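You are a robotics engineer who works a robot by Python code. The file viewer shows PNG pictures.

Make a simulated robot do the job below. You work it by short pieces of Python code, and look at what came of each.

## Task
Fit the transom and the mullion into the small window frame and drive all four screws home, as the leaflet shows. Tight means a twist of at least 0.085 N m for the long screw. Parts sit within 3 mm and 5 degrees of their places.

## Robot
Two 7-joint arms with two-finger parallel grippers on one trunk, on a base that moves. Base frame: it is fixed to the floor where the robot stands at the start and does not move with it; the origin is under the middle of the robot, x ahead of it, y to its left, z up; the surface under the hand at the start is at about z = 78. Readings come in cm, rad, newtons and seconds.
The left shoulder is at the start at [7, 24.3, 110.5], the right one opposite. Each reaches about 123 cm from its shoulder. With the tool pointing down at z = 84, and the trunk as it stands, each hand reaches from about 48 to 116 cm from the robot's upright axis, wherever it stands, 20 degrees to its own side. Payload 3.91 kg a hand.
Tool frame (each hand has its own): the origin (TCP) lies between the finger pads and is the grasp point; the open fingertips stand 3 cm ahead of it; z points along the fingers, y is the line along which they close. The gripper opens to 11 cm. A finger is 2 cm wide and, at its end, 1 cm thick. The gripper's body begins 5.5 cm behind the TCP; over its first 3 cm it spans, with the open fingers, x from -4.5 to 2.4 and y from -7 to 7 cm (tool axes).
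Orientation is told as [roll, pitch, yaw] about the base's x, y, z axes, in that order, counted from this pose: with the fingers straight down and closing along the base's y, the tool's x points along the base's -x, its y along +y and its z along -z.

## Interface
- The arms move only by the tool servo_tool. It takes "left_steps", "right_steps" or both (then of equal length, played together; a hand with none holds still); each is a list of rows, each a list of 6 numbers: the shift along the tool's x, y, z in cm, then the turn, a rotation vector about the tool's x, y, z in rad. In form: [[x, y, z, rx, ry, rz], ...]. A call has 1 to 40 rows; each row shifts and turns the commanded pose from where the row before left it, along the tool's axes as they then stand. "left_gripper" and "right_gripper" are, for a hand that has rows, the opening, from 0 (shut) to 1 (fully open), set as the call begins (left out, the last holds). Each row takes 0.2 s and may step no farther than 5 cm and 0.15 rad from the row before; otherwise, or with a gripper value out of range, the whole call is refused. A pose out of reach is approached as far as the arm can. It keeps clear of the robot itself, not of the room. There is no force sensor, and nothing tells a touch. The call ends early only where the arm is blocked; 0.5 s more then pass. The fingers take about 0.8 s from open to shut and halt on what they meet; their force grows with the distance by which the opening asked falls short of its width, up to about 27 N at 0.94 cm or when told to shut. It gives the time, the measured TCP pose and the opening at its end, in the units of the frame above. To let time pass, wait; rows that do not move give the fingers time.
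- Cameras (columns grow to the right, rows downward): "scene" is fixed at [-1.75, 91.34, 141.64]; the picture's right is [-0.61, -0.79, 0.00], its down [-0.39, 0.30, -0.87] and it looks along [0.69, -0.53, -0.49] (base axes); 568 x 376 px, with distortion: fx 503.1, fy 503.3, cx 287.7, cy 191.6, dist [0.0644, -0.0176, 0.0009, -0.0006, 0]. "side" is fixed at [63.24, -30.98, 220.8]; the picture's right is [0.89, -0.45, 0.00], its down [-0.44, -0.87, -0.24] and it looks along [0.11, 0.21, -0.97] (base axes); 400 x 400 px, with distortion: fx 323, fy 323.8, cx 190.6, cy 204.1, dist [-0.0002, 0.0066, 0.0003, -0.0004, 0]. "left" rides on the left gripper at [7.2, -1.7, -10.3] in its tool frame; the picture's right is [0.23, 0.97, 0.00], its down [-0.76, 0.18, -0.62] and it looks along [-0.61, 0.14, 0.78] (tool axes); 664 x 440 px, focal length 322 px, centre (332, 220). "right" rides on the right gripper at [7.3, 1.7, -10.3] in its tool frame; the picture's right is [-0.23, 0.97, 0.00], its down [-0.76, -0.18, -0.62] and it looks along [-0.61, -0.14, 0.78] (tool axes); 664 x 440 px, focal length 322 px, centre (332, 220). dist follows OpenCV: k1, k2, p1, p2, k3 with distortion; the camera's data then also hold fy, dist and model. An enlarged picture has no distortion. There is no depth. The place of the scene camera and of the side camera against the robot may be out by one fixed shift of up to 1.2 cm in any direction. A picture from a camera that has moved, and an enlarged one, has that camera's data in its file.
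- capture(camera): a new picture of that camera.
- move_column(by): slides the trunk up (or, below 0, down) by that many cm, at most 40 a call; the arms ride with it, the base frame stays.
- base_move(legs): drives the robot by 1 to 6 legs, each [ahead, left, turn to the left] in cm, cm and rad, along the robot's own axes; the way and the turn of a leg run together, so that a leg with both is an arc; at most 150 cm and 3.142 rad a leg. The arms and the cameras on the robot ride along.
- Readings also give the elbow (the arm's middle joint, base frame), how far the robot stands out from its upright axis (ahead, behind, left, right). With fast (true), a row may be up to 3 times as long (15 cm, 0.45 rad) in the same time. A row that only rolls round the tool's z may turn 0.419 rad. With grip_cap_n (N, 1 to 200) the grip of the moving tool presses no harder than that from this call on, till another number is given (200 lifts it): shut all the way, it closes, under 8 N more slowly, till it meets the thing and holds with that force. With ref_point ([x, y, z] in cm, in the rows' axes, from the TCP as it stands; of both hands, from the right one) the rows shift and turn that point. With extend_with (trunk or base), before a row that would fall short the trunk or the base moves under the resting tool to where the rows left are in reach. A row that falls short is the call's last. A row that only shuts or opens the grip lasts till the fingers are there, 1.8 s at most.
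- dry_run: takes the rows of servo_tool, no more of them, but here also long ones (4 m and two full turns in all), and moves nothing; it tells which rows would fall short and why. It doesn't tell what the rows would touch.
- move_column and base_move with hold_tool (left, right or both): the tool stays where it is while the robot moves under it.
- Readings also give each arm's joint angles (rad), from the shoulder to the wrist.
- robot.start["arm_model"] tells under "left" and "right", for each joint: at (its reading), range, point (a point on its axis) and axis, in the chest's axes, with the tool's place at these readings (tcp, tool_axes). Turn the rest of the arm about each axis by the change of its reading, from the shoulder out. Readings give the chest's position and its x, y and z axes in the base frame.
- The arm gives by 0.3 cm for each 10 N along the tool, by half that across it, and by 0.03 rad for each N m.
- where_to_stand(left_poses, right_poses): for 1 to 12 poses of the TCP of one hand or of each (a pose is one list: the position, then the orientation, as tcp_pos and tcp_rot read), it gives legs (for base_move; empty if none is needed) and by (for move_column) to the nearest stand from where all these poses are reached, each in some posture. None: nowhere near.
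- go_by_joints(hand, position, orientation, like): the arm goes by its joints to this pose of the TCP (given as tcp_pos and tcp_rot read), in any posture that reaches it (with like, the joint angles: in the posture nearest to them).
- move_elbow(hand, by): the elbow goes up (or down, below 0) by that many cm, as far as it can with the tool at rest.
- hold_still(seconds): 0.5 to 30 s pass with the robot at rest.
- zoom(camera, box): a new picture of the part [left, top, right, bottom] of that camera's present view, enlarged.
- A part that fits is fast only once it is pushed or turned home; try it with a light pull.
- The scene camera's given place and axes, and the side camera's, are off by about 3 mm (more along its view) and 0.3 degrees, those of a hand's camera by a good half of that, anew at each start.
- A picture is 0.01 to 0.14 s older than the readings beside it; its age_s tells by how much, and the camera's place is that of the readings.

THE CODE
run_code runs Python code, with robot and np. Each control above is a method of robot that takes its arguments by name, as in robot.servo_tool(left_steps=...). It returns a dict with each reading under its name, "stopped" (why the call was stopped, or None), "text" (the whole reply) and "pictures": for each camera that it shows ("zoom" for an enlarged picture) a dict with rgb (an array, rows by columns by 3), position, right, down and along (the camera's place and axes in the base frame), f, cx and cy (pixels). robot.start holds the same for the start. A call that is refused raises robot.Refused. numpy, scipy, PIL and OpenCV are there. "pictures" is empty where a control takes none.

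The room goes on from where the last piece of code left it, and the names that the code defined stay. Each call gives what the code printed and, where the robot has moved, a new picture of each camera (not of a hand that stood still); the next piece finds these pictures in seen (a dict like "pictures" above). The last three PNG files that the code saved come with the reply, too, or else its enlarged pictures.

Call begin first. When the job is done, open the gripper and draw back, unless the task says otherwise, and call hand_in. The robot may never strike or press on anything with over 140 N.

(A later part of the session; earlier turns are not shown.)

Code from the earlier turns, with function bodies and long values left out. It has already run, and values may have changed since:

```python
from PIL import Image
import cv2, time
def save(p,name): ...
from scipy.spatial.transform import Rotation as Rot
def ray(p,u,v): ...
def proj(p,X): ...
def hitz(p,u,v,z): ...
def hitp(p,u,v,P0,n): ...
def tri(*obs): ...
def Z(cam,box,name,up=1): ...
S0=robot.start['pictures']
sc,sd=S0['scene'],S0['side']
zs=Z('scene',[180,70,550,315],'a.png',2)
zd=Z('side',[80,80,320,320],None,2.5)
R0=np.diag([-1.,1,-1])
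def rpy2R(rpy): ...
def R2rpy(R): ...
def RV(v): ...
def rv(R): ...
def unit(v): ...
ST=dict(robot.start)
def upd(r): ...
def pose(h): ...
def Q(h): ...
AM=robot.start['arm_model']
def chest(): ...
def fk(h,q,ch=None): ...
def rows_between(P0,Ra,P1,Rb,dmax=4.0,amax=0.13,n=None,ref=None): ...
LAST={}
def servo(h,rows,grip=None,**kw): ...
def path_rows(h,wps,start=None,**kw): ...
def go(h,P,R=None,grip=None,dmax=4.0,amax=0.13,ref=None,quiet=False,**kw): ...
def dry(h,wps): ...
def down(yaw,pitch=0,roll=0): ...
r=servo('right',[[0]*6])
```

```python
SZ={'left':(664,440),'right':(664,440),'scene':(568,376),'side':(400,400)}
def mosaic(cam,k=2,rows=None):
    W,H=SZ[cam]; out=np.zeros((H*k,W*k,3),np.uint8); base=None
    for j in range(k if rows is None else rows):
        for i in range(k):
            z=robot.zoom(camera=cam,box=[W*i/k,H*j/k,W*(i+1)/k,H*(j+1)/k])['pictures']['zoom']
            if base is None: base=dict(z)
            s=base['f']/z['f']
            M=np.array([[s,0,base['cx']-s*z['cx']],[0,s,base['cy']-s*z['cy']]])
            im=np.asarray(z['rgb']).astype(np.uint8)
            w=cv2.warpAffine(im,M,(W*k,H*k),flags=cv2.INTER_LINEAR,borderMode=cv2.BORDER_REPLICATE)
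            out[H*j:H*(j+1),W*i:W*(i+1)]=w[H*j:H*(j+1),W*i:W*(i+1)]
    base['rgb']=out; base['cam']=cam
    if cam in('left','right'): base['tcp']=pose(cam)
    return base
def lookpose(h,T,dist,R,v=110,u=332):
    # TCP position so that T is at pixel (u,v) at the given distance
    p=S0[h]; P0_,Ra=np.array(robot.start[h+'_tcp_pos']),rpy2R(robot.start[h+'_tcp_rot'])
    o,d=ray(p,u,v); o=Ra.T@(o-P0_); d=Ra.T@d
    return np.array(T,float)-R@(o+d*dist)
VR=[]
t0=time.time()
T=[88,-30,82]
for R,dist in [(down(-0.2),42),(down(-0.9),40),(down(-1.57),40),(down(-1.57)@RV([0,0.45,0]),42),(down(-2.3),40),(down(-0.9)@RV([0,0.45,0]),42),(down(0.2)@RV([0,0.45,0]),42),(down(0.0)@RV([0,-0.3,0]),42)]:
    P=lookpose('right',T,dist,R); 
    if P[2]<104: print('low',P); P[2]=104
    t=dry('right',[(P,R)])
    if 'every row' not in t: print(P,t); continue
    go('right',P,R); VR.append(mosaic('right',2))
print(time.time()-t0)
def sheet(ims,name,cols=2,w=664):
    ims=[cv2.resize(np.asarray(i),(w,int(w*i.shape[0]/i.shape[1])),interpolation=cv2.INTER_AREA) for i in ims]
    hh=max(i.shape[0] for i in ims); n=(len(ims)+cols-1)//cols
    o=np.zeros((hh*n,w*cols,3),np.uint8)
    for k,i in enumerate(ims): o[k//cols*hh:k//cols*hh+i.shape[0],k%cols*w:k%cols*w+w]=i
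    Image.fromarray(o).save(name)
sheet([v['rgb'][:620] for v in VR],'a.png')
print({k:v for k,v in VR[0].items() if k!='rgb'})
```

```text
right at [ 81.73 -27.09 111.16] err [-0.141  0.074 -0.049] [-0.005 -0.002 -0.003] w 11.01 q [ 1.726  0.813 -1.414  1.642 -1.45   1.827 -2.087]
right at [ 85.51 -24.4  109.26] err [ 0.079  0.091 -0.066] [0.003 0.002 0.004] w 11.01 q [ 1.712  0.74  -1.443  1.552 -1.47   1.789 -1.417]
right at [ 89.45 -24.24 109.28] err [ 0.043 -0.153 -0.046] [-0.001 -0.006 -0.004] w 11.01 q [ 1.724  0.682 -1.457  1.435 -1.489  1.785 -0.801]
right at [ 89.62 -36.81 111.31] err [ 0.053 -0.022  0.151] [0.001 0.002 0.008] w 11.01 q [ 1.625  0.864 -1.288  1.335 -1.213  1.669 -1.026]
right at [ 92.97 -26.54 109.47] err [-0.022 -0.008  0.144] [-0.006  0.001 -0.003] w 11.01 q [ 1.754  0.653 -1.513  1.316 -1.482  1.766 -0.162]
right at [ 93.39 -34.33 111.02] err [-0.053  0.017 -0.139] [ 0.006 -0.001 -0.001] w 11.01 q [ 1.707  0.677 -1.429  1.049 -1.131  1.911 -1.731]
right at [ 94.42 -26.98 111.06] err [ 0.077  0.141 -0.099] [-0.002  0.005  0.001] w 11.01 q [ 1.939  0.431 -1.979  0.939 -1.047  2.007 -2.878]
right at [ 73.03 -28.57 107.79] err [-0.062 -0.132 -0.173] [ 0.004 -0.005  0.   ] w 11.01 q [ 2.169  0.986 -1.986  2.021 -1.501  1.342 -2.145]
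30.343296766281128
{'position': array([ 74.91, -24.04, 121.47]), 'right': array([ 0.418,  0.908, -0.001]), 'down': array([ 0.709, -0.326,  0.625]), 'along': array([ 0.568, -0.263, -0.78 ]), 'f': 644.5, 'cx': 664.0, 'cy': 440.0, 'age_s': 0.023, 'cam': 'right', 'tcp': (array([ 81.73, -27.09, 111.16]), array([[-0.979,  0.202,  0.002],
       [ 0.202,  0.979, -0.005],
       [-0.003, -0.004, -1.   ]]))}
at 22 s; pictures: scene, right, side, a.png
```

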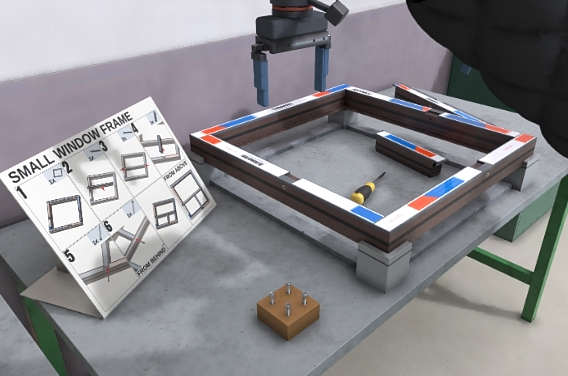

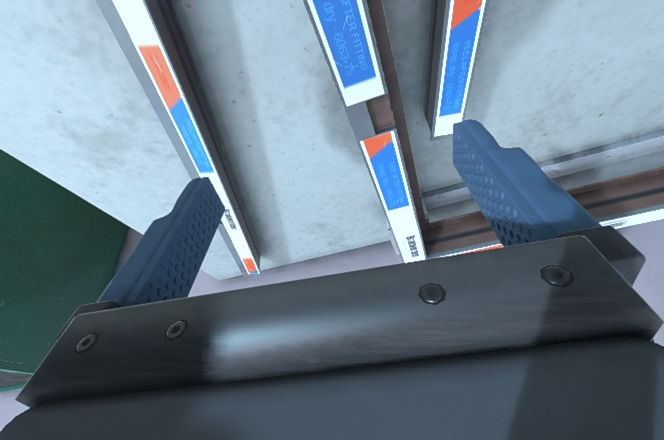

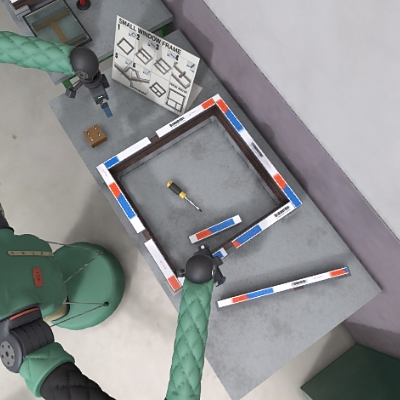

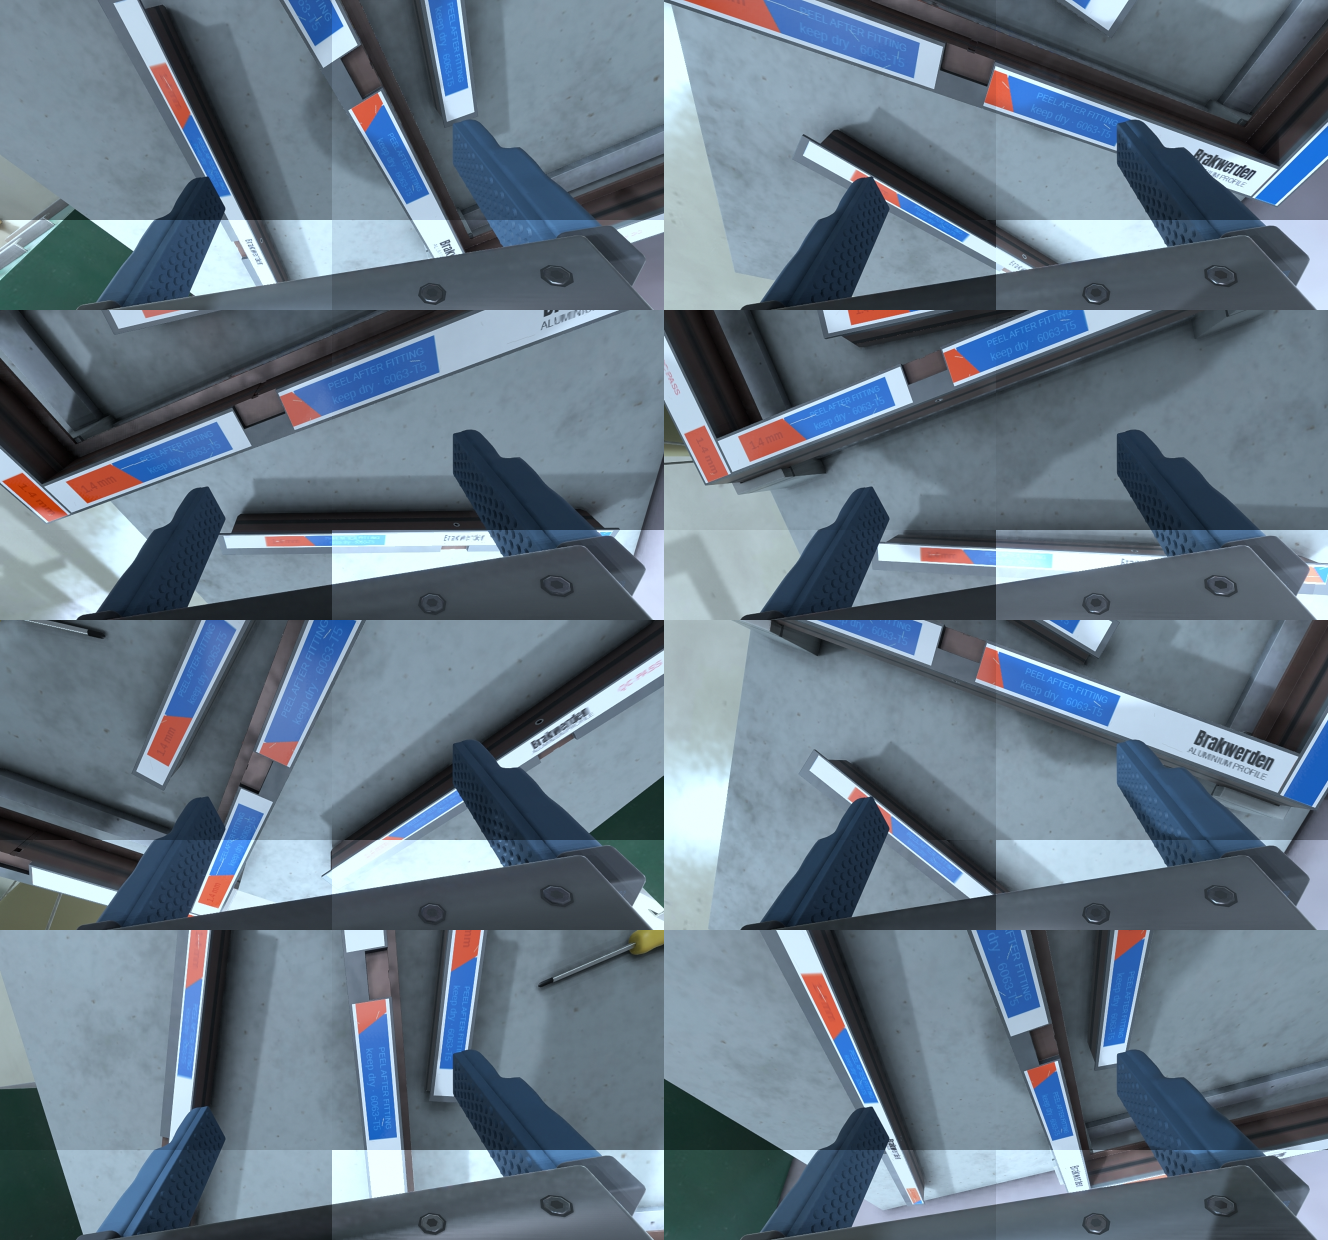

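```python
from scipy.optimize import least_squares
def Z(cam,box,name=None,up=1):
    r=robot.zoom(camera=cam,box=[float(b) for b in box]); z=dict(r['pictures']['zoom'])
    im=Image.fromarray(np.asarray(z['rgb']).astype(np.uint8))
    if up!=1:
        im=im.resize((int(round(im.width*up)),int(round(im.height*up))),Image.LANCZOS)
        z['f']*=up; z['cx']*=up; z['cy']*=up
        if 'fy' in z: z['fy']*=up
    z['rgb']=np.array(im); z['cam']=cam
    if cam in('left','right'): z['tcp']=pose(cam)
    z=fixcam(z)
    if name: im.save(name)
    return z
CAL={c:np.zeros(6) for c in SZ}
def camR(p):
    M=np.c_[p['right'],p['down'],p['along']]; U,_,Vt=np.linalg.svd(M); return U@Vt
def fixcam(p,c=None):
    q=dict(p)
    if 'raw' not in q: q['raw']=(np.array(p['position'],float),camR(p))
    o,R=q['raw']; c=CAL[p['cam']] if c is None else c
    q['position']=o+R@c[:3]; R=R@RV(c[3:6]); q['right'],q['down'],q['along']=R.T
    return q
def gripmask(p):
    H,W=p['rgb'].shape[:2]; s=p['f']/322.2; m=np.ones((H,W),np.uint8)
    polys={'right':[[(0,440),(0,330),(90,290),(145,215),(190,170),(215,170),(232,210),(205,285),(490,240),(447,165),(447,115),(480,112),(530,142),(600,215),(664,250),(664,440)]],
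           'left':[[(0,440),(0,235),(50,205),(130,135),(185,108),(212,112),(212,165),(170,235),(455,278),(430,205),(440,165),(475,168),(530,222),(570,295),(664,360),(664,440)]]}
    if p['cam'] in polys:
        for pl in polys[p['cam']]:
            a=(np.array(pl,float)-[332,220])*s+[p['cx'],p['cy']]; cv2.fillPoly(m,[a.astype(np.int32)],0)
    return m
def ortho(p,z,x0,x1,y0,y1,res=0.05,mask=False):
    # picture: up = +x, left = +y
    xs=np.arange(x1,x0,-res); ys=np.arange(y1,y0,-res); Y,X=np.meshgrid(ys,xs)
    Pw=np.c_[X.ravel(),Y.ravel(),np.full(X.size,z)]
    uv=proj(p,Pw).reshape(*X.shape,2).astype(np.float32)-0.5
    dep=((Pw-p['position'])@p['along']).reshape(X.shape); uv[dep<1]=-100
    im=cv2.remap(np.asarray(p['rgb']).astype(np.uint8),uv[...,0],uv[...,1],cv2.INTER_LINEAR)
    if mask: return im,cv2.remap(gripmask(p),uv[...,0],uv[...,1],cv2.INTER_NEAREST)
    return im
sift=cv2.SIFT_create(contrastThreshold=0.012)
def feats(p,zs_,box,res=0.06):
    out=[]
    for z in zs_:
        im,m=ortho(p,z,*box,res=res,mask=True); g=cv2.cvtColor(im,cv2.COLOR_RGB2GRAY); m=cv2.erode(m,np.ones((15,15),np.uint8))
        kp=sift.detect(g,m)
        seen_=set();k2=[]
        for k in kp:
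            key=(round(k.pt[0],1),round(k.pt[1],1))
            if key in seen_ or k.size>14: continue
            seen_.add(key);k.angle=0;k2.append(k)
        k2,de=sift.compute(g,k2)
        if not k2: out.append(None); continue
        W=np.array([[box[1]-(k.pt[1]-.25)*res,box[3]-(k.pt[0]-.25)*res,z] for k in k2])
        out.append((W,np.atleast_2d(proj(p,W)),de))
    return out
def matches(V,zs_,box,tol=0.9):
    F=[feats(p,zs_,box) for p in V]; M=[]
    for i in range(len(V)):
        for j in range(i+1,len(V)):
            for l in range(len(zs_)):
                a,b=F[i][l],F[j][l]
                if a is None or b is None or len(b[0])<3: continue
                ms=cv2.BFMatcher().knnMatch(a[2],b[2],k=2)
                for m,n in ms:
                    if m.distance<0.72*n.distance and np.linalg.norm(a[0][m.queryIdx]-b[0][m.trainIdx])<tol:
                        M.append((i,j,*a[1][m.queryIdx],*b[1][m.trainIdx],l))
    return np.array(M)
VR=[fixcam(v) for v in VR]
MR=matches(VR,[78,90],(60,125,-65,5)); print(MR.shape)
def raysv(p,uv):
    d=np.c_[(uv[:,0]-p['cx'])/p['f'],(uv[:,1]-p['cy'])/p.get('fy',p['f']),np.ones(len(uv))]@np.array([p['right'],p['down'],p['along']])
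    return d/np.linalg.norm(d,axis=1)[:,None]
def pairtri(V,M):
    o1=np.zeros((len(M),3));o2=o1.copy();d1=o1.copy();d2=o1.copy()
    for i,p in enumerate(V):
        s=M[:,0]==i; o1[s]=p['position']; d1[s]=raysv(p,M[s,2:4])
        s=M[:,1]==i; o2[s]=p['position']; d2[s]=raysv(p,M[s,4:6])
    n=np.cross(d1,d2); nn=np.linalg.norm(n,axis=1); b=o2-o1
    e=(b*n).sum(1)/nn; t1=(np.cross(b,d2)*n).sum(1)/nn**2; t2=(np.cross(b,d1)*n).sum(1)/nn**2
    return e,(o1+d1*t1[:,None]+o2+d2*t2[:,None])/2,(o1,d1,o2,d2)
e,X,_=pairtri(VR,MR)
for l in(0,1):
    s=MR[:,6]==l; print(s.sum(),np.percentile(np.abs(e[s]),[50,90]),np.percentile(X[s,2],[10,25,50,75,90]))
Image.new('RGB',(8,8)).save('n.png')
```

```text
(1233, 7)
459 [0.103 0.347] [77.801 78.013 78.324 78.562 78.928]
774 [0.142 0.316] [90.655 90.894 91.236 91.361 91.637]
at 22 s; pictures: n.png
```

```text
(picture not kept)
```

```python
def calib(V,M,cams,perview=0.0,verbose=True):
    nV=len(V)
    def build(x):
        out=[]
        for i,p in enumerate(V):
            c=x[6*cams.index(p['cam']):][:6].copy() if p['cam'] in cams else CAL[p['cam']].copy()
            if perview: c=c+x[6*len(cams)+6*i:][:6]
            out.append(fixcam(p,c))
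        return out
    def res(x):
        e,X,_=pairtri(build(x),M)
        r=[e/0.03]
        for k,c in enumerate(cams): r.append(x[6*k:6*k+6]/(np.array([.3,.3,.3,.005,.005,.005]) if c in('left','right') else np.array([1,1,1,.006,.006,.006])))
        if perview: r.append((x[6*len(cams):].reshape(-1,6)/(perview*np.array([1,1,1,.02,.02,.02]))).ravel()*5)
        return np.concatenate(r)
    x0=np.r_[np.concatenate([CAL[c] for c in cams]),np.zeros(6*nV if perview else 0)]
    s=least_squares(res,x0,loss='soft_l1',x_scale=np.tile([1,1,1,.02,.02,.02],len(x0)//6))
    e,X,_=pairtri(build(s.x),M)
    if verbose:
        for k,c in enumerate(cams): print(c,np.round(s.x[6*k:6*k+6],4).tolist())
        if perview: print(np.round(s.x[6*len(cams):].reshape(-1,6)*[1,1,1,100,100,100],3))
        for l in np.unique(M[:,6]):
            t=M[:,6]==l; print(t.sum(),np.percentile(np.abs(e[t]),[50,90]),np.percentile(X[t,2],[10,25,50,75,90]))
    return s.x
x=calib(VR,MR,['right']); x2=calib(VR,MR,['right'],perview=0.03)
Image.new('RGB',(8,8)).save('n.png')
```

```text
right [0.1336, 0.5277, -1.6318, 0.0025, 0.0017, -0.0027]
459 [0.051 0.178] [77.638 77.803 77.994 78.182 78.335]
774 [0.062 0.214] [90.902 91.379 91.542 91.636 91.741]
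right [0.1174, -0.9887, 2.8117, 0.0021, -0.0004, 0.0016]
[[ 0.051  0.002  0.003 -0.035  0.004 -0.076]
 [-0.003 -0.001 -0.026  0.01  -0.15  -0.006]
 [ 0.002 -0.004  0.001  0.062  0.035  0.039]
 [ 0.2   -0.017  0.169  0.006  0.01   0.005]
 [-0.001  0.066 -0.144 -0.038 -0.002 -0.005]
 [-0.062  0.046 -0.004 -0.006 -0.025  0.039]
 [ 0.002 -0.04   0.097  0.006  0.016 -0.031]
 [-0.039  0.002 -0.    -0.001 -0.012  0.007]]
459 [0.011 0.043] [78.305 78.371 78.414 78.459 78.528]
774 [0.008 0.043] [90.322 90.458 90.491 90.518 90.549]
at 22 s; pictures: n.png
```

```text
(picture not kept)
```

```python
for p in VR:
    P,R=p['tcp']; o,Rc=p['raw']
    print(R.T@(o-P),np.round(rv(R.T@Rc),4))
for i in range(3):
    r=upd(robot.hold_still(seconds=0.5)); c=robot.capture(camera='right')['pictures']['right']
    print(r['right_tcp_pos'],r['right_tcp_rot'],c['position'],np.round(c['along'],4).tolist(),r['right_joint angles'])
Image.new('RGB',(8,8)).save('n.png')
```

```text
[  7.264   1.571 -10.338] [-0.479 -0.6    1.724]
[  7.128   1.532 -10.482] [-0.48  -0.603  1.722]
[  7.255   1.65  -10.458] [-0.479 -0.606  1.722]
[  7.411   1.506 -10.447] [-0.478 -0.604  1.723]
[  7.178   1.641 -10.191] [-0.478 -0.601  1.725]
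[  7.299   1.735 -10.194] [-0.477 -0.604  1.721]
[  7.456   1.58  -10.359] [-0.48  -0.604  1.724]
[  7.218   1.791 -10.338] [-0.479 -0.604  1.723]
[72.98, -28.52, 107.83] [0.004, -0.303, -0.002] [ 62.99 -26.96 115.6 ] [0.8124, -0.1392, -0.5662] [2.169, 0.986, -1.984, 2.021, -1.499, 1.344, -2.145]
[72.98, -28.5, 107.83] [0.004, -0.303, -0.002] [ 62.99 -26.94 115.6 ] [0.8123, -0.1392, -0.5664] [2.169, 0.986, -1.984, 2.021, -1.499, 1.344, -2.145]
[73.0, -28.51, 107.82] [0.004, -0.303, -0.002] [ 63.01 -26.95 115.59] [0.8122, -0.1392, -0.5665] [2.169, 0.986, -1.984, 2.021, -1.499, 1.344, -2.145]
at 23 s; pictures: scene, side, n.png
```

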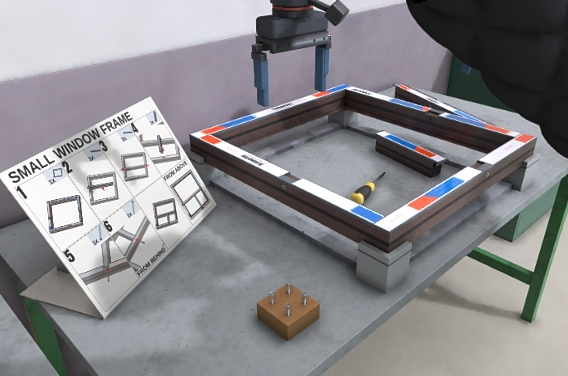

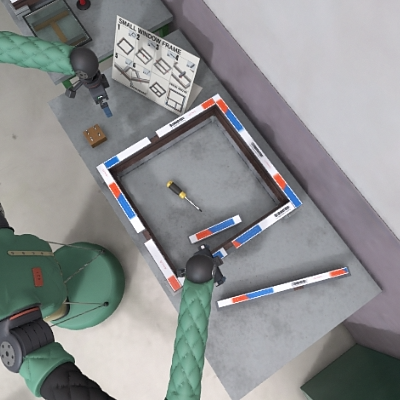

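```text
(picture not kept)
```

```python
CMD={h:pose(h) for h in('left','right')}; LOG={'left':[],'right':[]}
def apply_rows(T,rows):
    P,R=T
    for r in rows: P=P+R@np.array(r[:3]); R=R@RV(r[3:])
    return P,R
def servo(h,rows,grip=None,log=True,**kw):
    r=None
    for i in range(0,len(rows),40):
        a={h+'_steps':rows[i:i+40]}
        if grip is not None: a[h+'_gripper']=float(grip)
        r=upd(robot.servo_tool(**a,**kw)); LAST['r']=r
        if r['stopped']:
            CMD[h]=pose(h); LOG[h]=[]; print(r['text']); break
        CMD[h]=apply_rows(CMD[h],rows[i:i+40])
    if log and not r['stopped']: LOG[h].append((CMD[h],pose(h)))
    return r
def path_rows(h,wps,start=None,**kw):
    P,R=start if start is not None else CMD[h]; rows=[]
    for P1,R1 in wps:
        P1=np.array(P1,float); R1=R if R1 is None else R1
        rows+=rows_between(P,R,P1,R1,**kw); P,R=P1,R1
    return rows
def go(h,P,R=None,grip=None,dmax=4.0,amax=0.13,ref=None,quiet=False,settle=1,**kw):
    R=CMD[h][1] if R is None else R
    r=servo(h,path_rows(h,[(P,R)],dmax=dmax,amax=amax,ref=ref)+[[0.]*6]*settle,grip,**kw)
    p,Rm=pose(h)
    if not quiet: print(h,'at',p,'err',p-np.array(P),rv(Rm@R.T),'w',ST[h+'_grip_width'],'q',np.round(Q(h),2))
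    return r
def look(h,T,dist,R,zmin=103,v=110,u=332,k=2):
    P=lookpose(h,T,dist,R,v=v,u=u)
    if P[2]<zmin: print('low',P); P[2]=zmin
    t=dry(h,[(P,R)])
    if 'every row' not in t: print(P,t); return None
    r=go(h,P,R,settle=3)
    if r['stopped']: raise RuntimeError('stopped')
    m=mosaic(h,k); m['cmd']=CMD[h]; return fixcam(m)
V2=[]
for T,R,dist in [([75,-5,80],down(0),45),([78,0,78],down(0.0)@RV([0,0.35,0]),38),([58,-10,90],down(-0.3)@RV([0,0.3,0]),27),([58,-10,90],down(-1.57),30),([80,-20,80],down(-1.57)@RV([0,0.3,0]),62),([100,-5,80],down(-0.8),55),([95,-52,83],down(-0.9),45),([110,-50,83],down(-1.0),38),([75,-45,83],down(-1.2)@RV([0,0.3,0]),34)]:
    m=look('right',T,dist,R)
    if m is not None: V2.append(m)
sheet([v['rgb'][:620] for v in V2],'a.png',cols=3,w=520)
```

```text
right at [ 67.45  -3.25 112.11] err [ 0.007 -0.037  0.077] [-0.001 -0.002  0.003] w 11.01 q [ 2.15  0.56 -1.86  1.91 -1.11  1.45 -1.89]
right at [ 81.86   1.08 103.72] err [ 0.071 -0.182  0.017] [ 0.001 -0.001  0.005] w 11.01 q [ 1.92  0.33 -1.88  1.38 -0.93  1.64 -2.18]
right at [ 60.9  -10.44 104.95] err [ 0.003 -0.002  0.052] [-0.001 -0.001  0.   ] w 11.01 q [ 2.08  0.72 -1.92  2.04 -0.93  1.43 -1.67]
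right at [ 58.78  -7.44 107.83] err [ 0.12  -0.062 -0.083] [-0.003  0.001  0.002] w 11.01 q [ 2.4   0.58 -2.15  2.15 -1.02  1.2  -0.32]
right at [ 83.1  -21.57 130.02] err [0.038 0.06  0.243] [-0.004 -0.001  0.005] w 11.01 q [ 2.32  0.66 -2.02  1.41 -0.78  1.52 -0.91]
right at [ 94.46   4.61 121.48] err [0.198 0.062 0.034] [-0.006 -0.001 -0.   ] w 11.01 q [ 2.09  0.12 -1.96  0.96 -0.98  1.63 -1.59]
right at [ 91.9  -45.02 115.23] err [ 0.198 -0.05   0.197] [-0.002 -0.     0.007] w 11.01 q [ 2.15  0.76 -2.12  1.22 -1.15  1.6  -1.9 ]
[108.223 -44.897 108.443] right hand would fall short: row 1 (row 1: the arm is stretched; short by 0.5 cm and 0.0 rad; the last pose is in reach with the trunk moved by 5.0 cm; with extend_with the robot looks for a place from which the rows are in reach)
right at [ 77.12 -47.19 105.03] err [ 0.265 -0.074  0.156] [-0.004  0.     0.002] w 11.01 q [ 2.17  1.08 -2.15  1.61 -1.01  1.51 -1.52]
at 46 s; pictures: scene, right, side, a.png
```

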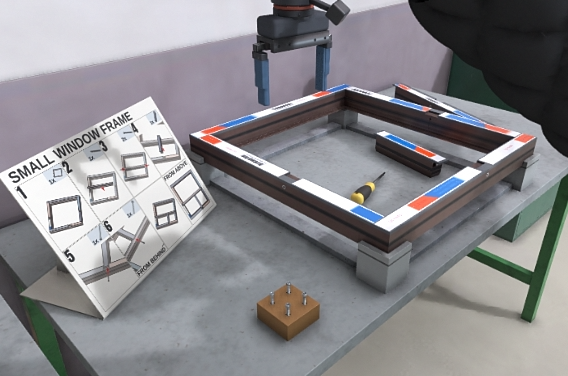

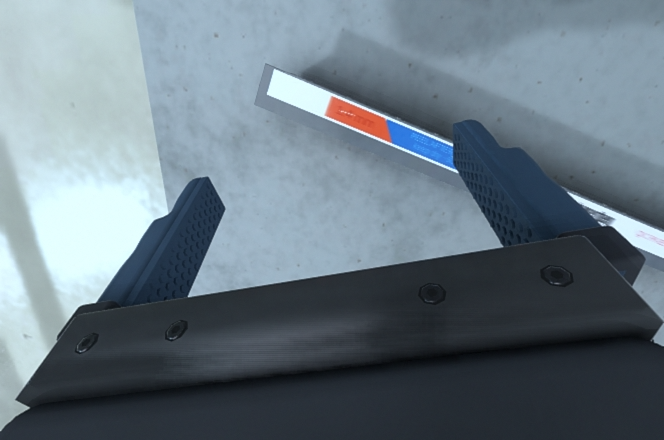

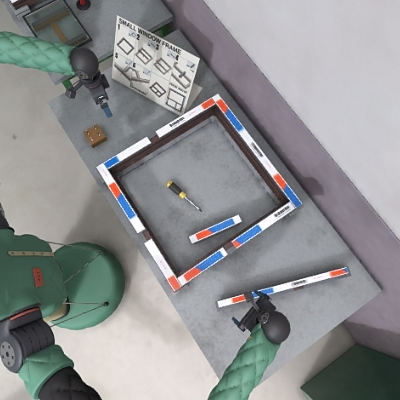

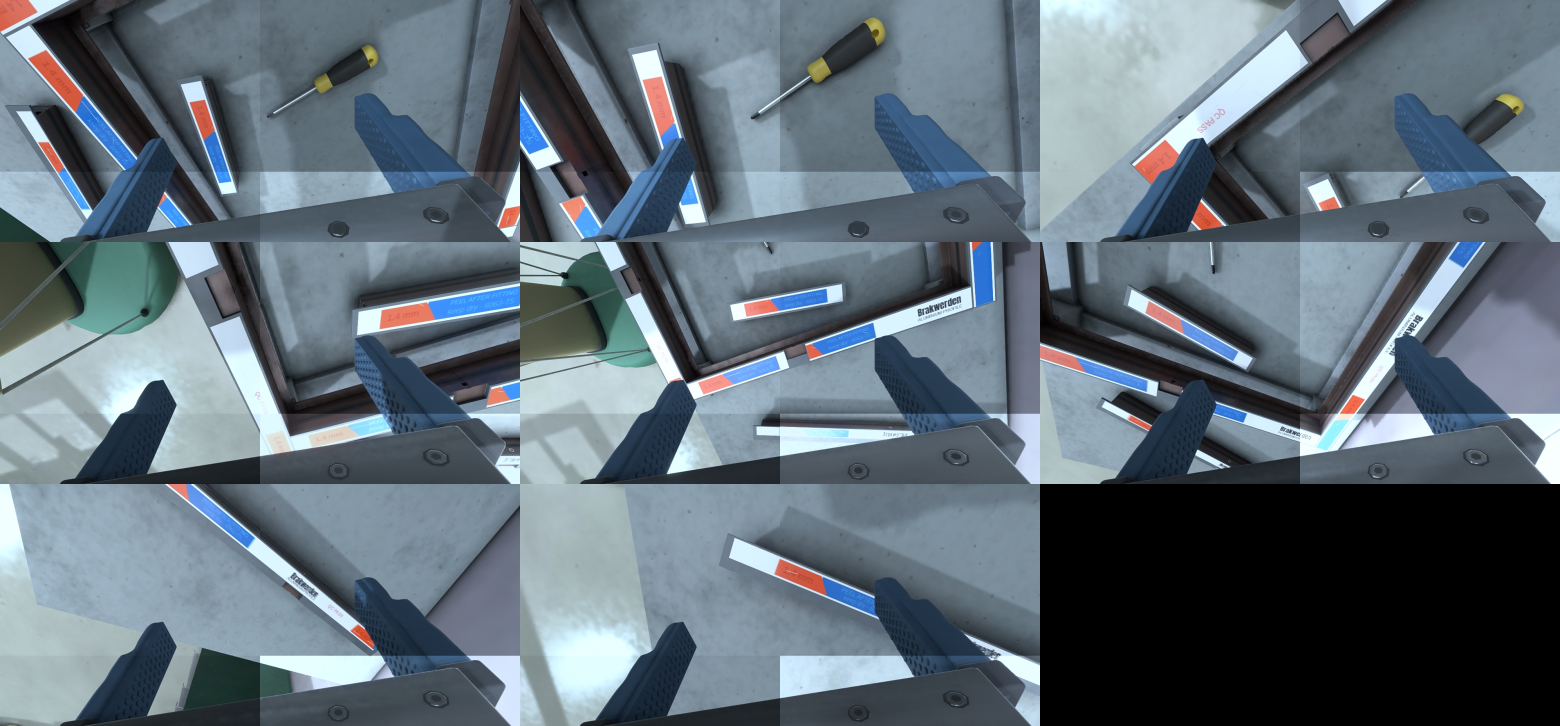

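```python
CMD['left']=pose('left')
for T,R,dist in [([54,48,80],down(0),45),([78,31,90],down(0.0),36),([76,20,82],down(-0.9),48),([74,8,80],down(-0.3)@RV([0,0.3,0]),44),([76,28,88],down(0.9),40),([95,20,80],down(0.2),52),([58,35,82],down(1.2)@RV([0,0.3,0]),42),([54,48,80],down(0.7),36),([54,48,80],down(-0.6),36)]:
    m=look('left',T,dist,R,zmin=104 if T[0]<60 else 110)
    if m is not None: V2.append(m)
sheet([v['rgb'][:620] for v in V2 if v['cam']=='left'],'a.png',cols=3,w=520)
MS=fixcam(mosaic('scene',4)); MD=fixcam(mosaic('side',5))
print({k:v for k,v in MS.items() if k!='rgb'})
```

```text
left at [ 46.33  46.52 112.42] err [-0.173  0.156  0.342] [0.    0.002 0.   ] w 10.99 q [ 0.33  1.9   0.01  2.3   2.03 -1.61  0.69]
left at [ 73.33  30.16 113.89] err [-0.142  0.123  0.281] [ 0.001  0.002 -0.   ] w 10.99 q [-0.61  2.38  0.71  1.83  2.17 -1.35  0.7 ]
left at [ 69.08  25.49 117.01] err [-0.187 -0.001  0.109] [ 0.004 -0.003  0.001] w 10.99 q [-0.65  2.34  0.89  1.91  2.14 -1.44 -0.04]
[ 75.788   5.812 111.865] left hand would fall short: row 1 (row 1: joint 1, 2 at its end (1 is at the shoulder); short by 5.1 cm and 0.157 rad; another posture of the arm reaches the last pose; with extend_with the robot looks for a place from which the rows are in reach)
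left at [ 73.25  22.78 115.5 ] err [-0.104  0.145  0.127] [ 0.001 -0.001 -0.004] w 10.99 q [-0.7   2.43  0.87  1.83  2.16 -1.39  1.73]
left at [ 85.59  16.14 118.85] err [-0.228  0.205  0.184] [ 0.003 -0.004  0.003] w 10.99 q [-1.14  2.55  1.45  1.46  1.9  -1.72  1.07]
left at [ 60.24  36.67 112.19] err [ 0.044 -0.082  0.318] [-0.002  0.002  0.002] w 10.99 q [-0.74  1.92  1.02  2.05  2.18 -1.54  1.98]
low [ 51.157  44.347 103.609]
left at [ 51.03  44.33 104.04] err [-0.127 -0.017  0.04 ] [ 0.001 -0.    -0.002] w 10.99 q [-0.68  1.67  0.94  2.3   1.8  -1.71  1.52]
low [ 49.719  49.762 103.609]
left at [ 49.49  49.64 104.18] err [-0.229 -0.122  0.18 ] [-0.     0.001 -0.002] w 10.99 q [-0.59  1.55  0.9   2.27  1.76 -1.81  0.11]
{'position': array([ -1.75,  91.34, 141.64]), 'right': array([-0.607, -0.795,  0.   ]), 'down': array([-0.393,  0.3  , -0.869]), 'along': array([ 0.691, -0.527, -0.495]), 'f': 2027.2, 'cx': 1141.2, 'cy': 762.1, 'age_s': 0.112, 'cam': 'scene', 'raw': (array([ -1.75,  91.34, 141.64]), array([[-0.607, -0.393,  0.691],
       [-0.795,  0.3  , -0.527],
       [ 0.   , -0.869, -0.495]]))}
at 69 s; pictures: scene, left, side, a.png
```

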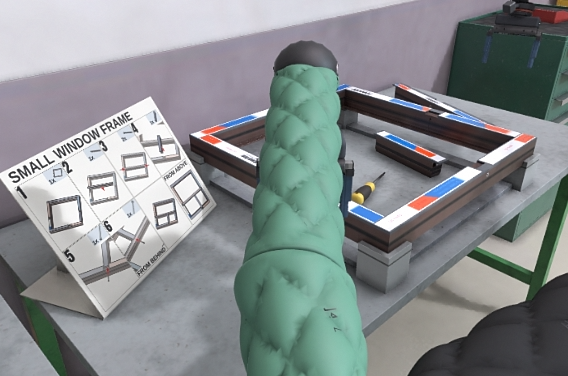

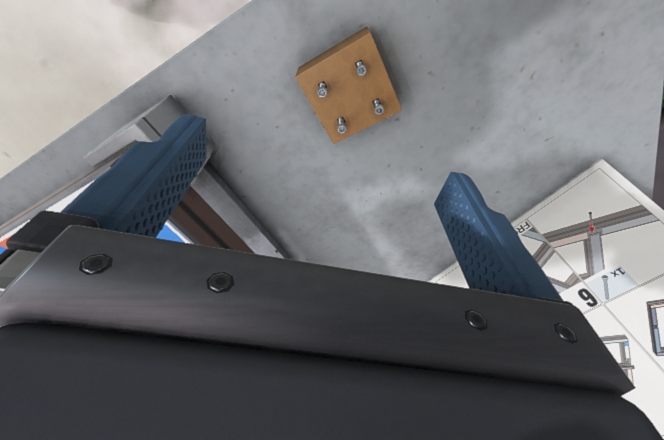

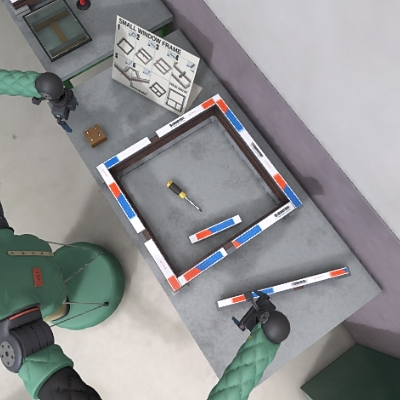

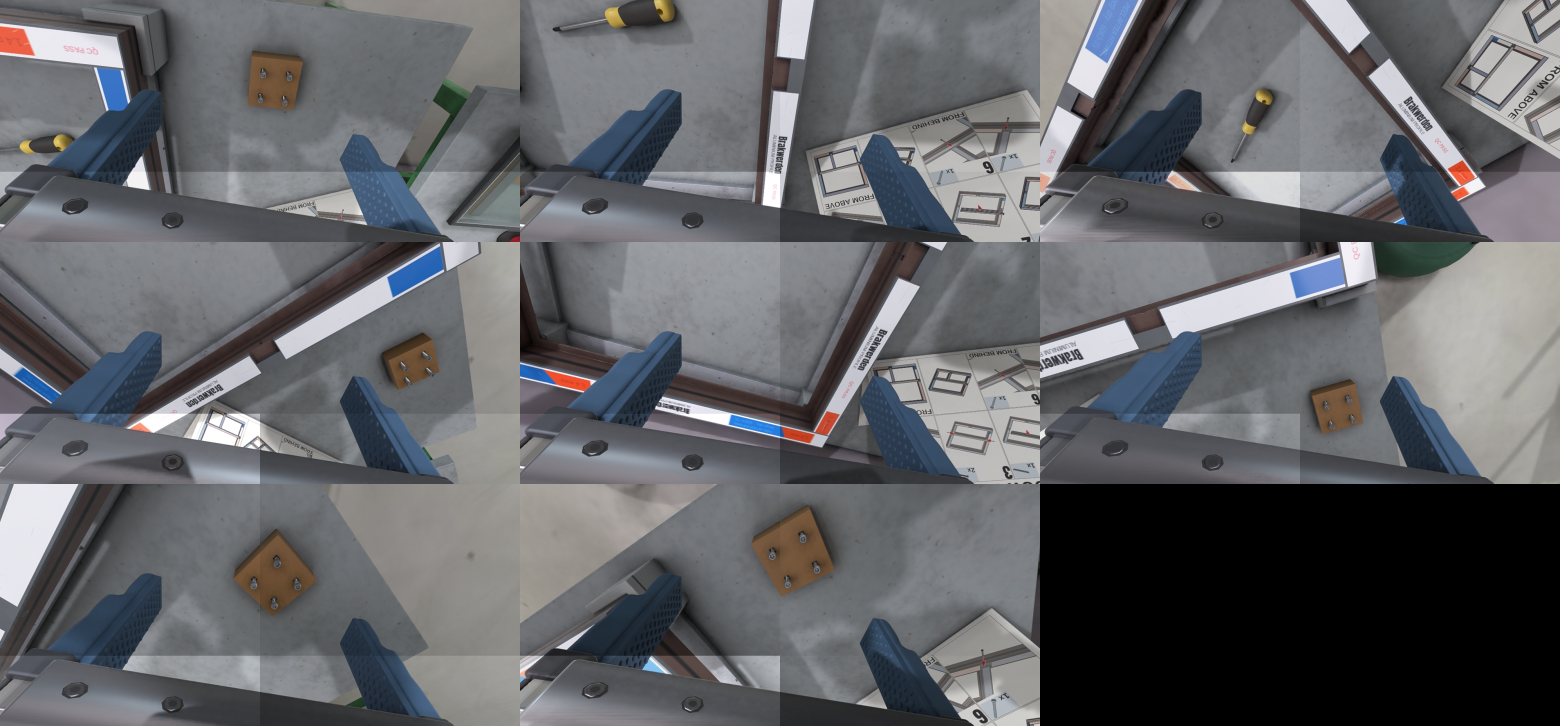

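```python
zscr=Z('left',[295,50,405,145],'b.png',1.5)
def mosaic(cam,k=2,box=None):
    W,H=SZ[cam]; p0=S0[cam]; f=p0['f']*k; 
    if box is None: box=[0,0,W,H]
    w,h=W/k,H/k; ov=0.0 if cam in('left','right') else 0.06
    nx=int(np.ceil((box[2]-box[0]-w)/(w*(1-ov))-1e-6))+1; ny=int(np.ceil((box[3]-box[1]-h)/(h*(1-ov))-1e-6))+1
    OW,OH=int((box[2]-box[0])*k),int((box[3]-box[1])*k); cx=(p0['cx']-box[0])*k; cy=(p0['cy']-box[1])*k
    out=np.zeros((OH,OW,3),np.uint8)
    for y0 in np.linspace(box[1],box[3]-h,max(ny,1)):
        for x0 in np.linspace(box[0],box[2]-w,max(nx,1)):
            z=robot.zoom(camera=cam,box=[float(x0),float(y0),float(x0+w),float(y0+h)])['pictures']['zoom']
            s=f/z['f']; M=np.array([[s,0,cx-s*z['cx']+(s-1)*.5],[0,s,cy-s*z['cy']+(s-1)*.5]])
            im=np.asarray(z['rgb']).astype(np.uint8)
            wv=cv2.warpAffine(im,M,(OW,OH),flags=cv2.INTER_LINEAR,borderMode=cv2.BORDER_REPLICATE)
            m=cv2.warpAffine(np.ones(im.shape[:2],np.uint8),M,(OW,OH),flags=cv2.INTER_NEAREST)>0
            out[m]=wv[m]
    base=dict(z); base.update(rgb=out,cam=cam,f=f,cx=cx,cy=cy); base.pop('fy',None)
    if cam in('left','right'): base['tcp']=pose(cam); base['cmd']=CMD[cam]
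    return fixcam(base)
go('left',[63,41,118],down(0))
MS=mosaic('scene',4,[170,70,560,350]); MD=mosaic('side',5,[60,80,370,340])
Image.fromarray(MS['rgb']).save('a.png')
```

```text
left at [ 62.94  40.9  117.99] err [-0.06 -0.1  -0.01] [ 0.004 -0.003  0.003] w 10.99 q [-0.67  1.98  1.04  1.98  1.99 -1.72  0.76]
at 71 s; pictures: scene, left, side, b.png, a.png
```

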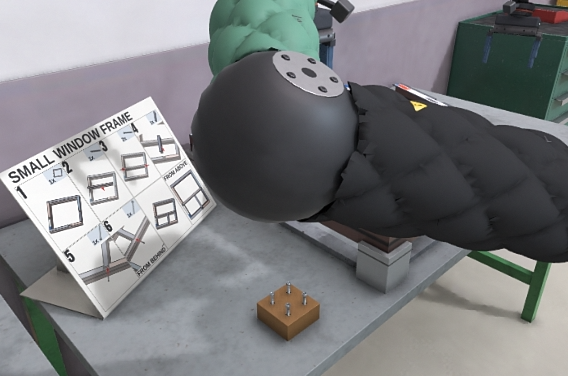

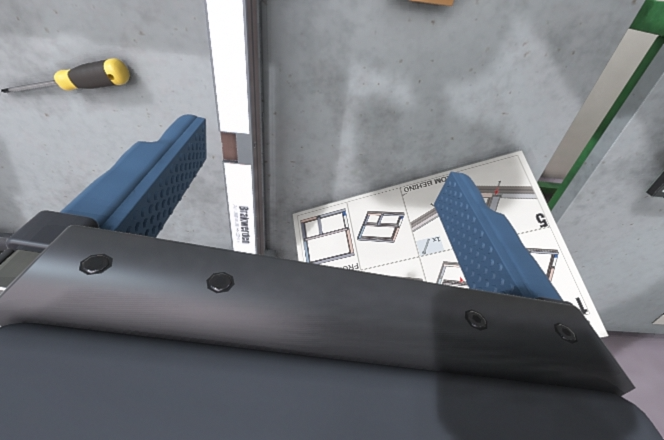

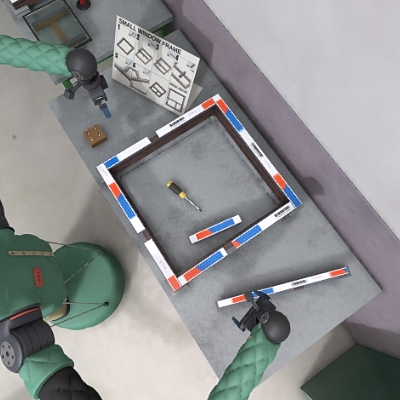

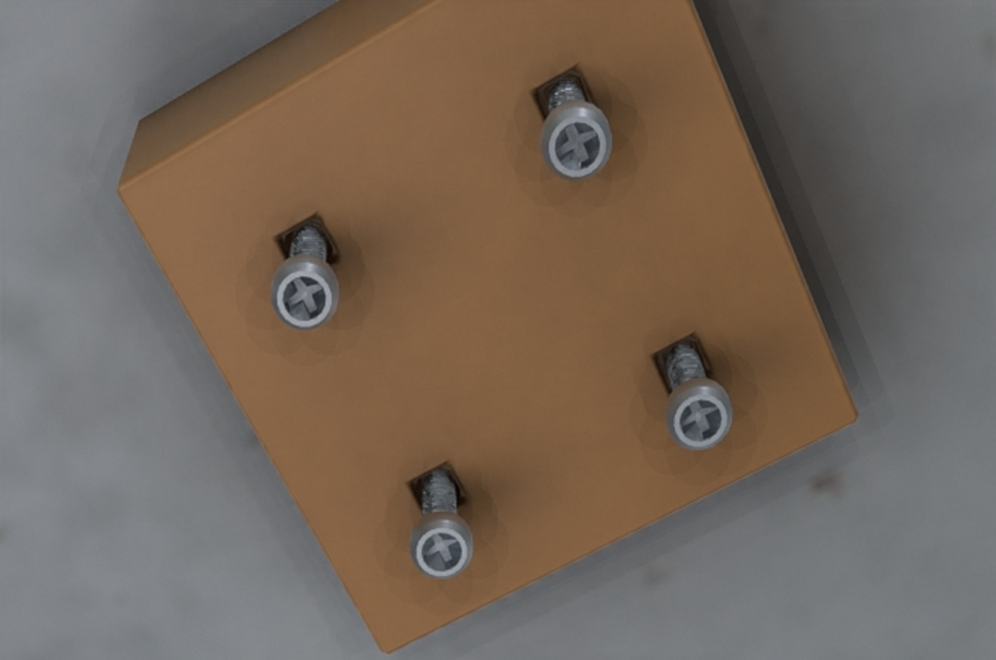

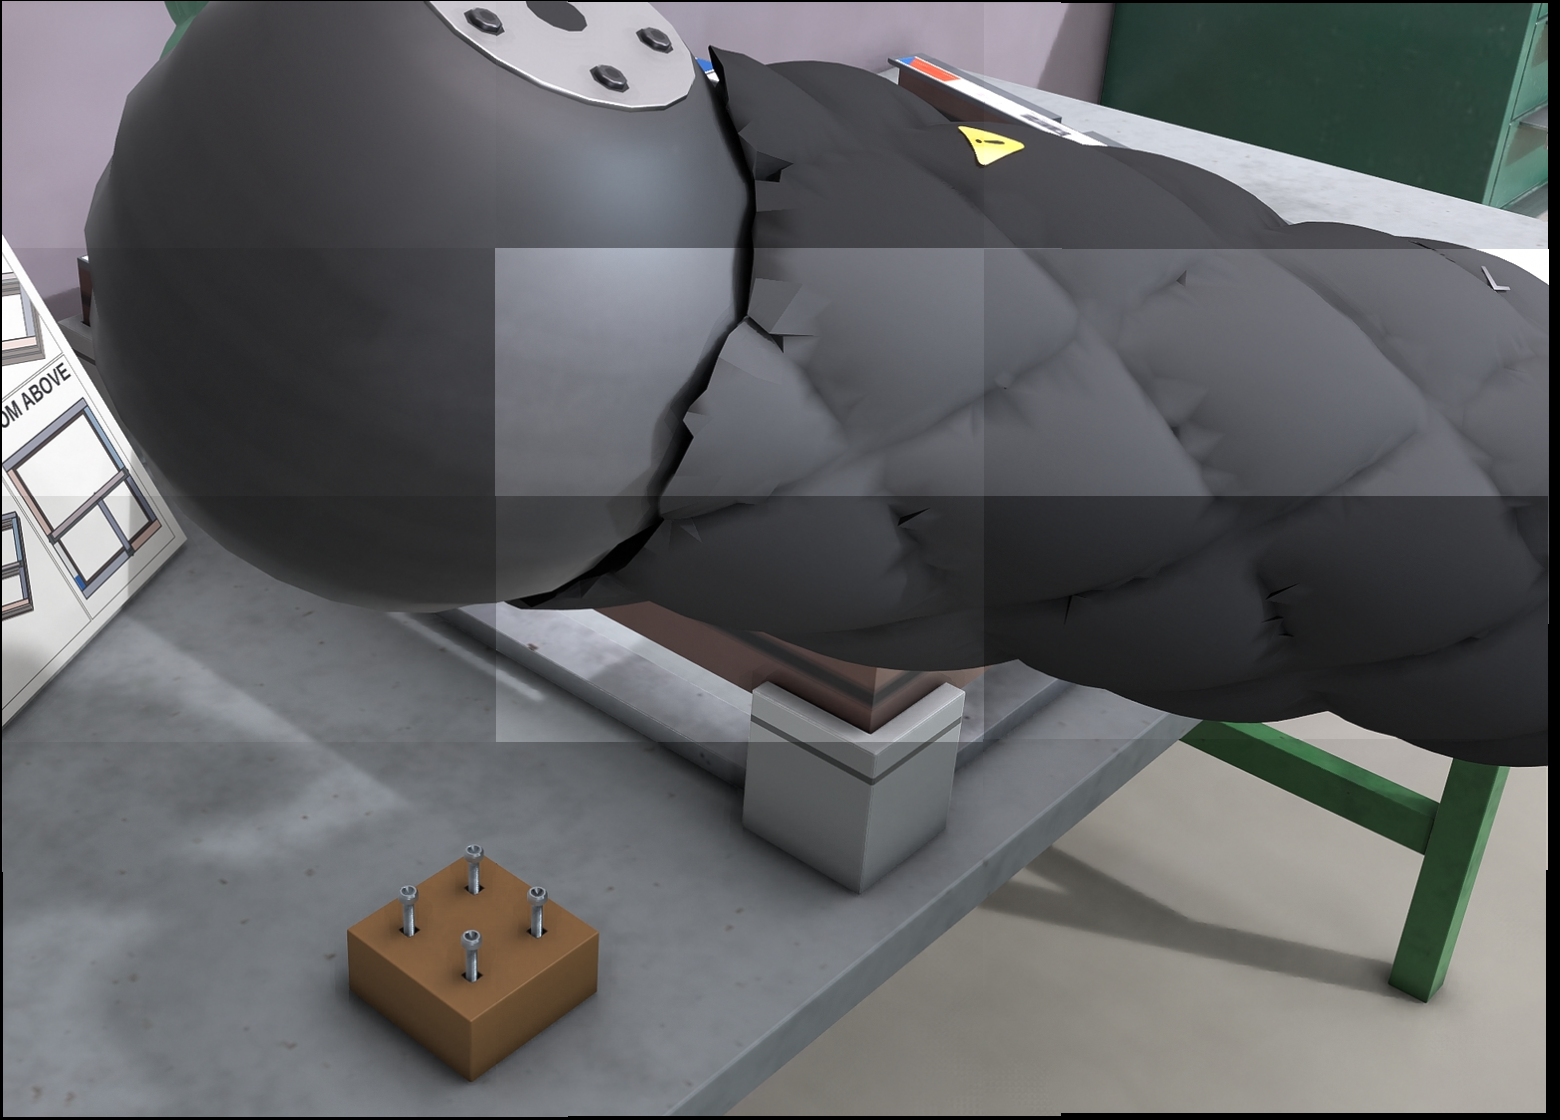

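```python
print(ST['left_elbow'])
r=upd(robot.move_elbow(hand='left',by=17)); print(r['left_elbow'],r['left_tcp_pos'],r['left_joint angles'])
MS=mosaic('scene',4,[170,70,560,350])
t0=time.time()
VA=VR+V2+[MS,MD]
MA=matches(VA,[78.3,83.3,90.5],(42,128,-62,62),tol=0.8); print(MA.shape,time.time()-t0)
print([int(((MA[:,0]==i)|(MA[:,1]==i)).sum()) for i in range(len(VA))])
Image.new('RGB',(8,8)).save('n.png')
```

```text
[24.04, 72.5, 128.61]
[18.24, 64.92, 144.42] [62.8, 40.86, 118.04] [-0.227, 2.265, 0.384, 1.979, 2.22, -1.386, 0.565]
(9776, 7) 214.3438651561737
[1030, 914, 726, 536, 933, 853, 841, 826, 976, 387, 146, 607, 1457, 932, 584, 263, 127, 1319, 1399, 894, 897, 435, 65, 88, 5, 2312]
at 73 s; pictures: scene, side, n.png
```

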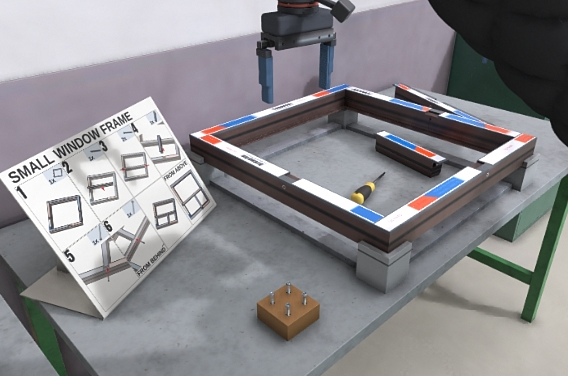

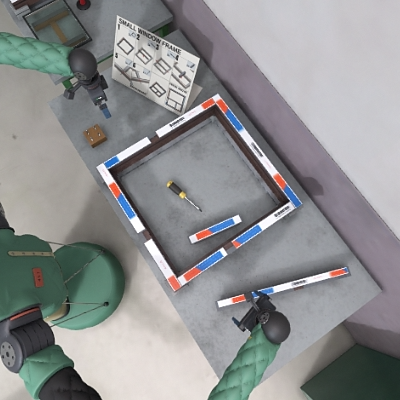

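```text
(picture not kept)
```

```python
def ba(V,M,ZL,D0=None,iters=14,sig=0.02,c0=0.5):
    cams=['right','left','scene','side']; nV=len(V); nL=len(ZL); ZL=np.array(ZL,float)
    D=np.array([CAL[p['cam']] for p in V]) if D0 is None else D0.copy()
    C=np.array([CAL[c] for c in cams],float)
    I=M[:,0].astype(int);J=M[:,1].astype(int);L=M[:,6].astype(int)
    f=np.array([p['f'] for p in V]);cx=np.array([p['cx'] for p in V]);cy=np.array([p['cy'] for p in V])
    O=np.array([p['raw'][0] for p in V]);RR=np.array([p['raw'][1] for p in V])
    def hit(D,K,uv,zl):
        o=O+np.einsum('nij,nj->ni',RR,D[:,:3]); R=RR@Rot.from_rotvec(D[:,3:]).as_matrix()
        d=np.einsum('nij,nj->ni',R[K],np.c_[(uv[:,0]-cx[K])/f[K],(uv[:,1]-cy[K])/f[K],np.ones(len(K))])
        return (o[K]+d*((zl[L]-o[K,2])/d[:,2])[:,None])[:,:2]
    import scipy.sparse as sp
    N=6*nV+24+nL; n=len(M)
    for it in range(iters):
        a=hit(D,I,M[:,2:4],ZL);b=hit(D,J,M[:,4:6],ZL);r=a-b
        c=max(0.03,c0*0.65**it); w=1/(1+(r**2).sum(1)/c**2)/sig
        ri=[];ci=[];vv=[]
        for k in range(6):
            e=np.zeros(6);e[k]=1e-5
            for K,uv,base,s in((I,M[:,2:4],a,1),(J,M[:,4:6],b,-1)):
                g=s*(hit(D+e,K,uv,ZL)-base)/1e-5*w[:,None]
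                for m in(0,1): ri.append(2*np.arange(n)+m);ci.append(6*K+k);vv.append(g[:,m])
        g=((hit(D,I,M[:,2:4],ZL+1e-4)-hit(D,J,M[:,4:6],ZL+1e-4))-r)/1e-4*w[:,None]
        for m in(0,1): ri.append(2*np.arange(n)+m);ci.append(6*nV+24+L);vv.append(g[:,m])
        Jm=sp.csr_matrix((np.concatenate(vv),(np.concatenate(ri),np.concatenate(ci))),shape=(2*n,N))
        H=(Jm.T@Jm).toarray()*0.2; gr=Jm.T@(r*w[:,None]).ravel()*0.2
        for i,p in enumerate(V):
            k=cams.index(p['cam']); s=np.array([.07]*3+[.002]*3) if k<2 else np.array([.001]*3+[.00001]*3)
            for m in range(6):
                u,v=6*i+m,6*nV+6*k+m; q=1/s[m]**2; d=D[i,m]-C[k,m]
                H[u,u]+=q;H[v,v]+=q;H[u,v]-=q;H[v,u]-=q;gr[u]+=q*d;gr[v]-=q*d
        for k in range(4):
            s=np.array([.15]*3+[.003]*3) if k<2 else np.array([1.]*3+[.006]*3)
            for m in range(6):
                v=6*nV+6*k+m;H[v,v]+=1/s[m]**2;gr[v]+=C[k,m]/s[m]**2
        dx=-np.linalg.solve(H+1e-6*np.eye(N),gr)
        D+=dx[:6*nV].reshape(-1,6);C+=dx[6*nV:6*nV+24].reshape(-1,6);ZL+=dx[6*nV+24:]
    rn=np.linalg.norm(r,axis=1)
    print('ZL',ZL,[ (int((L==l).sum()),np.percentile(rn[L==l],[50,80]).round(3).tolist()) for l in range(nL)])
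    for k,c in enumerate(cams): print(c,C[k].round(4).tolist())
    return D,dict(zip(cams,C)),ZL,rn
D,C_,ZL,rn=ba(VA,MA,[78.3,83.3,90.5])
for i,p in enumerate(VA):
    s=(MA[:,0]==i)|(MA[:,1]==i)
    print(i,p['cam'],((D[i]-C_[p['cam']])*[1,1,1,100,100,100]).round(2),int((rn[s]<0.06).sum()),s.sum())
Image.new('RGB',(8,8)).save('n.png')
```

```text
ZL [78.096 83.656 91.112] [(3123, [0.015, 0.321]), (2933, [0.023, 0.308]), (3720, [0.013, 0.032])]
right [0.138, -0.0487, 0.097, 0.0021, 0.0005, 0.0005]
left [0.0272, 0.0959, 0.0607, -0.0011, -0.0002, -0.0002]
scene [-0.241, 0.0552, 0.0549, -0.0002, -0.0009, 0.0001]
side [0.0672, -0.3109, -0.756, 0.0001, -0.0038, -0.0023]
0 right [ 0.07 -0.01 -0.03 -0.05 -0.01 -0.12] 870 1030
1 right [-0.   -0.03  0.01  0.08 -0.12 -0.02] 775 914
2 right [-0.02 -0.03  0.07  0.17  0.09  0.09] 605 726
3 right [ 0.17 -0.05  0.1   0.03  0.02  0.09] 437 536
4 right [-0.02 -0.01 -0.12 -0.05 -0.02 -0.02] 862 933
5 right [-0.07  0.05 -0.09  0.05  0.01  0.1 ] 714 853
6 right [ 0.03 -0.01  0.07  0.03 -0.02 -0.16] 697 841
7 right [-0.05  0.02 -0.04  0.08 -0.    0.09] 734 826
8 right [ 0.05  0.01  0.09 -0.12 -0.03 -0.14] 686 976
9 right [ 0.05  0.07  0.02 -0.09  0.   -0.15] 255 387
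10 right [ 0.02 -0.03 -0.13  0.02  0.11  0.1 ] 94 146
11 right [-0.05  0.03 -0.02 -0.11 -0.08  0.14] 438 607
12 right [-0.05 -0.06  0.11 -0.07 -0.08 -0.03] 1229 1457
13 right [0.03 0.05 0.   0.11 0.1  0.12] 764 932
14 right [-0.11  0.04  0.07 -0.03 -0.08 -0.03] 452 584
15 right [-0.04 -0.04 -0.1   0.05  0.13 -0.02] 199 263
16 left [-0.08  0.02 -0.   -0.01 -0.08 -0.09] 110 127
17 left [-0.03  0.05  0.05  0.12  0.14  0.04] 640 1319
18 left [-0.01  0.04 -0.02 -0.17 -0.13 -0.11] 728 1399
19 left [ 0.06 -0.04 -0.02  0.1  -0.15  0.12] 655 894
20 left [-0.04  0.01 -0.01 -0.04 -0.02  0.02] 655 897
21 left [ 0.1  -0.04 -0.05 -0.06  0.12  0.11] 395 435
22 left [ 0.03  0.03  0.06 -0.07  0.12 -0.04] 61 65
23 left [-0.03 -0.04  0.01  0.08 -0.02 -0.07] 73 88
24 scene [-0.  0.  0. -0. -0.  0.] 1 5
25 side [ 0. -0. -0.  0. -0. -0.] 1883 2312
at 73 s; pictures: n.png
```

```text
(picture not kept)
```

```python
ZT,ZB,ZF=ZL
for c in('right','left','side'): CAL[c]=C_[c].copy()
sh=MD['raw'][1]@CAL['side'][:3]; print('shift',sh)
CAL['scene']=np.r_[MS['raw'][1].T@sh,0,0,0]
VC=[fixcam(p,D[i]) for i,p in enumerate(VA)]; VC[24]=fixcam(MS); MS=VC[24]; MD=VC[25]
def refmap(V,z,box,res,mode='median'):
    ims=[]
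    for p in V:
        im,m=ortho(p,z,*box,res=res,mask=True); im=im.astype(np.float32); im[cv2.erode(m,np.ones((3,3),np.uint8))==0]=np.nan; ims.append(im)
    import warnings
    with warnings.catch_warnings():
        warnings.simplefilter('ignore'); return np.nan_to_num(np.nanmedian(np.array(ims),axis=0)).astype(np.uint8)
im=ortho(MD,ZF,44,124,-36,44,res=0.08); im2=ortho(MS,ZF,44,124,-36,44,res=0.08)
Image.fromarray(im).save('a.png'); Image.fromarray(((im.astype(int)+im2)//2).astype(np.uint8)).save('b.png')
```

```text
shift [0.116 0.08  0.808]
at 73 s; pictures: a.png, b.png
```

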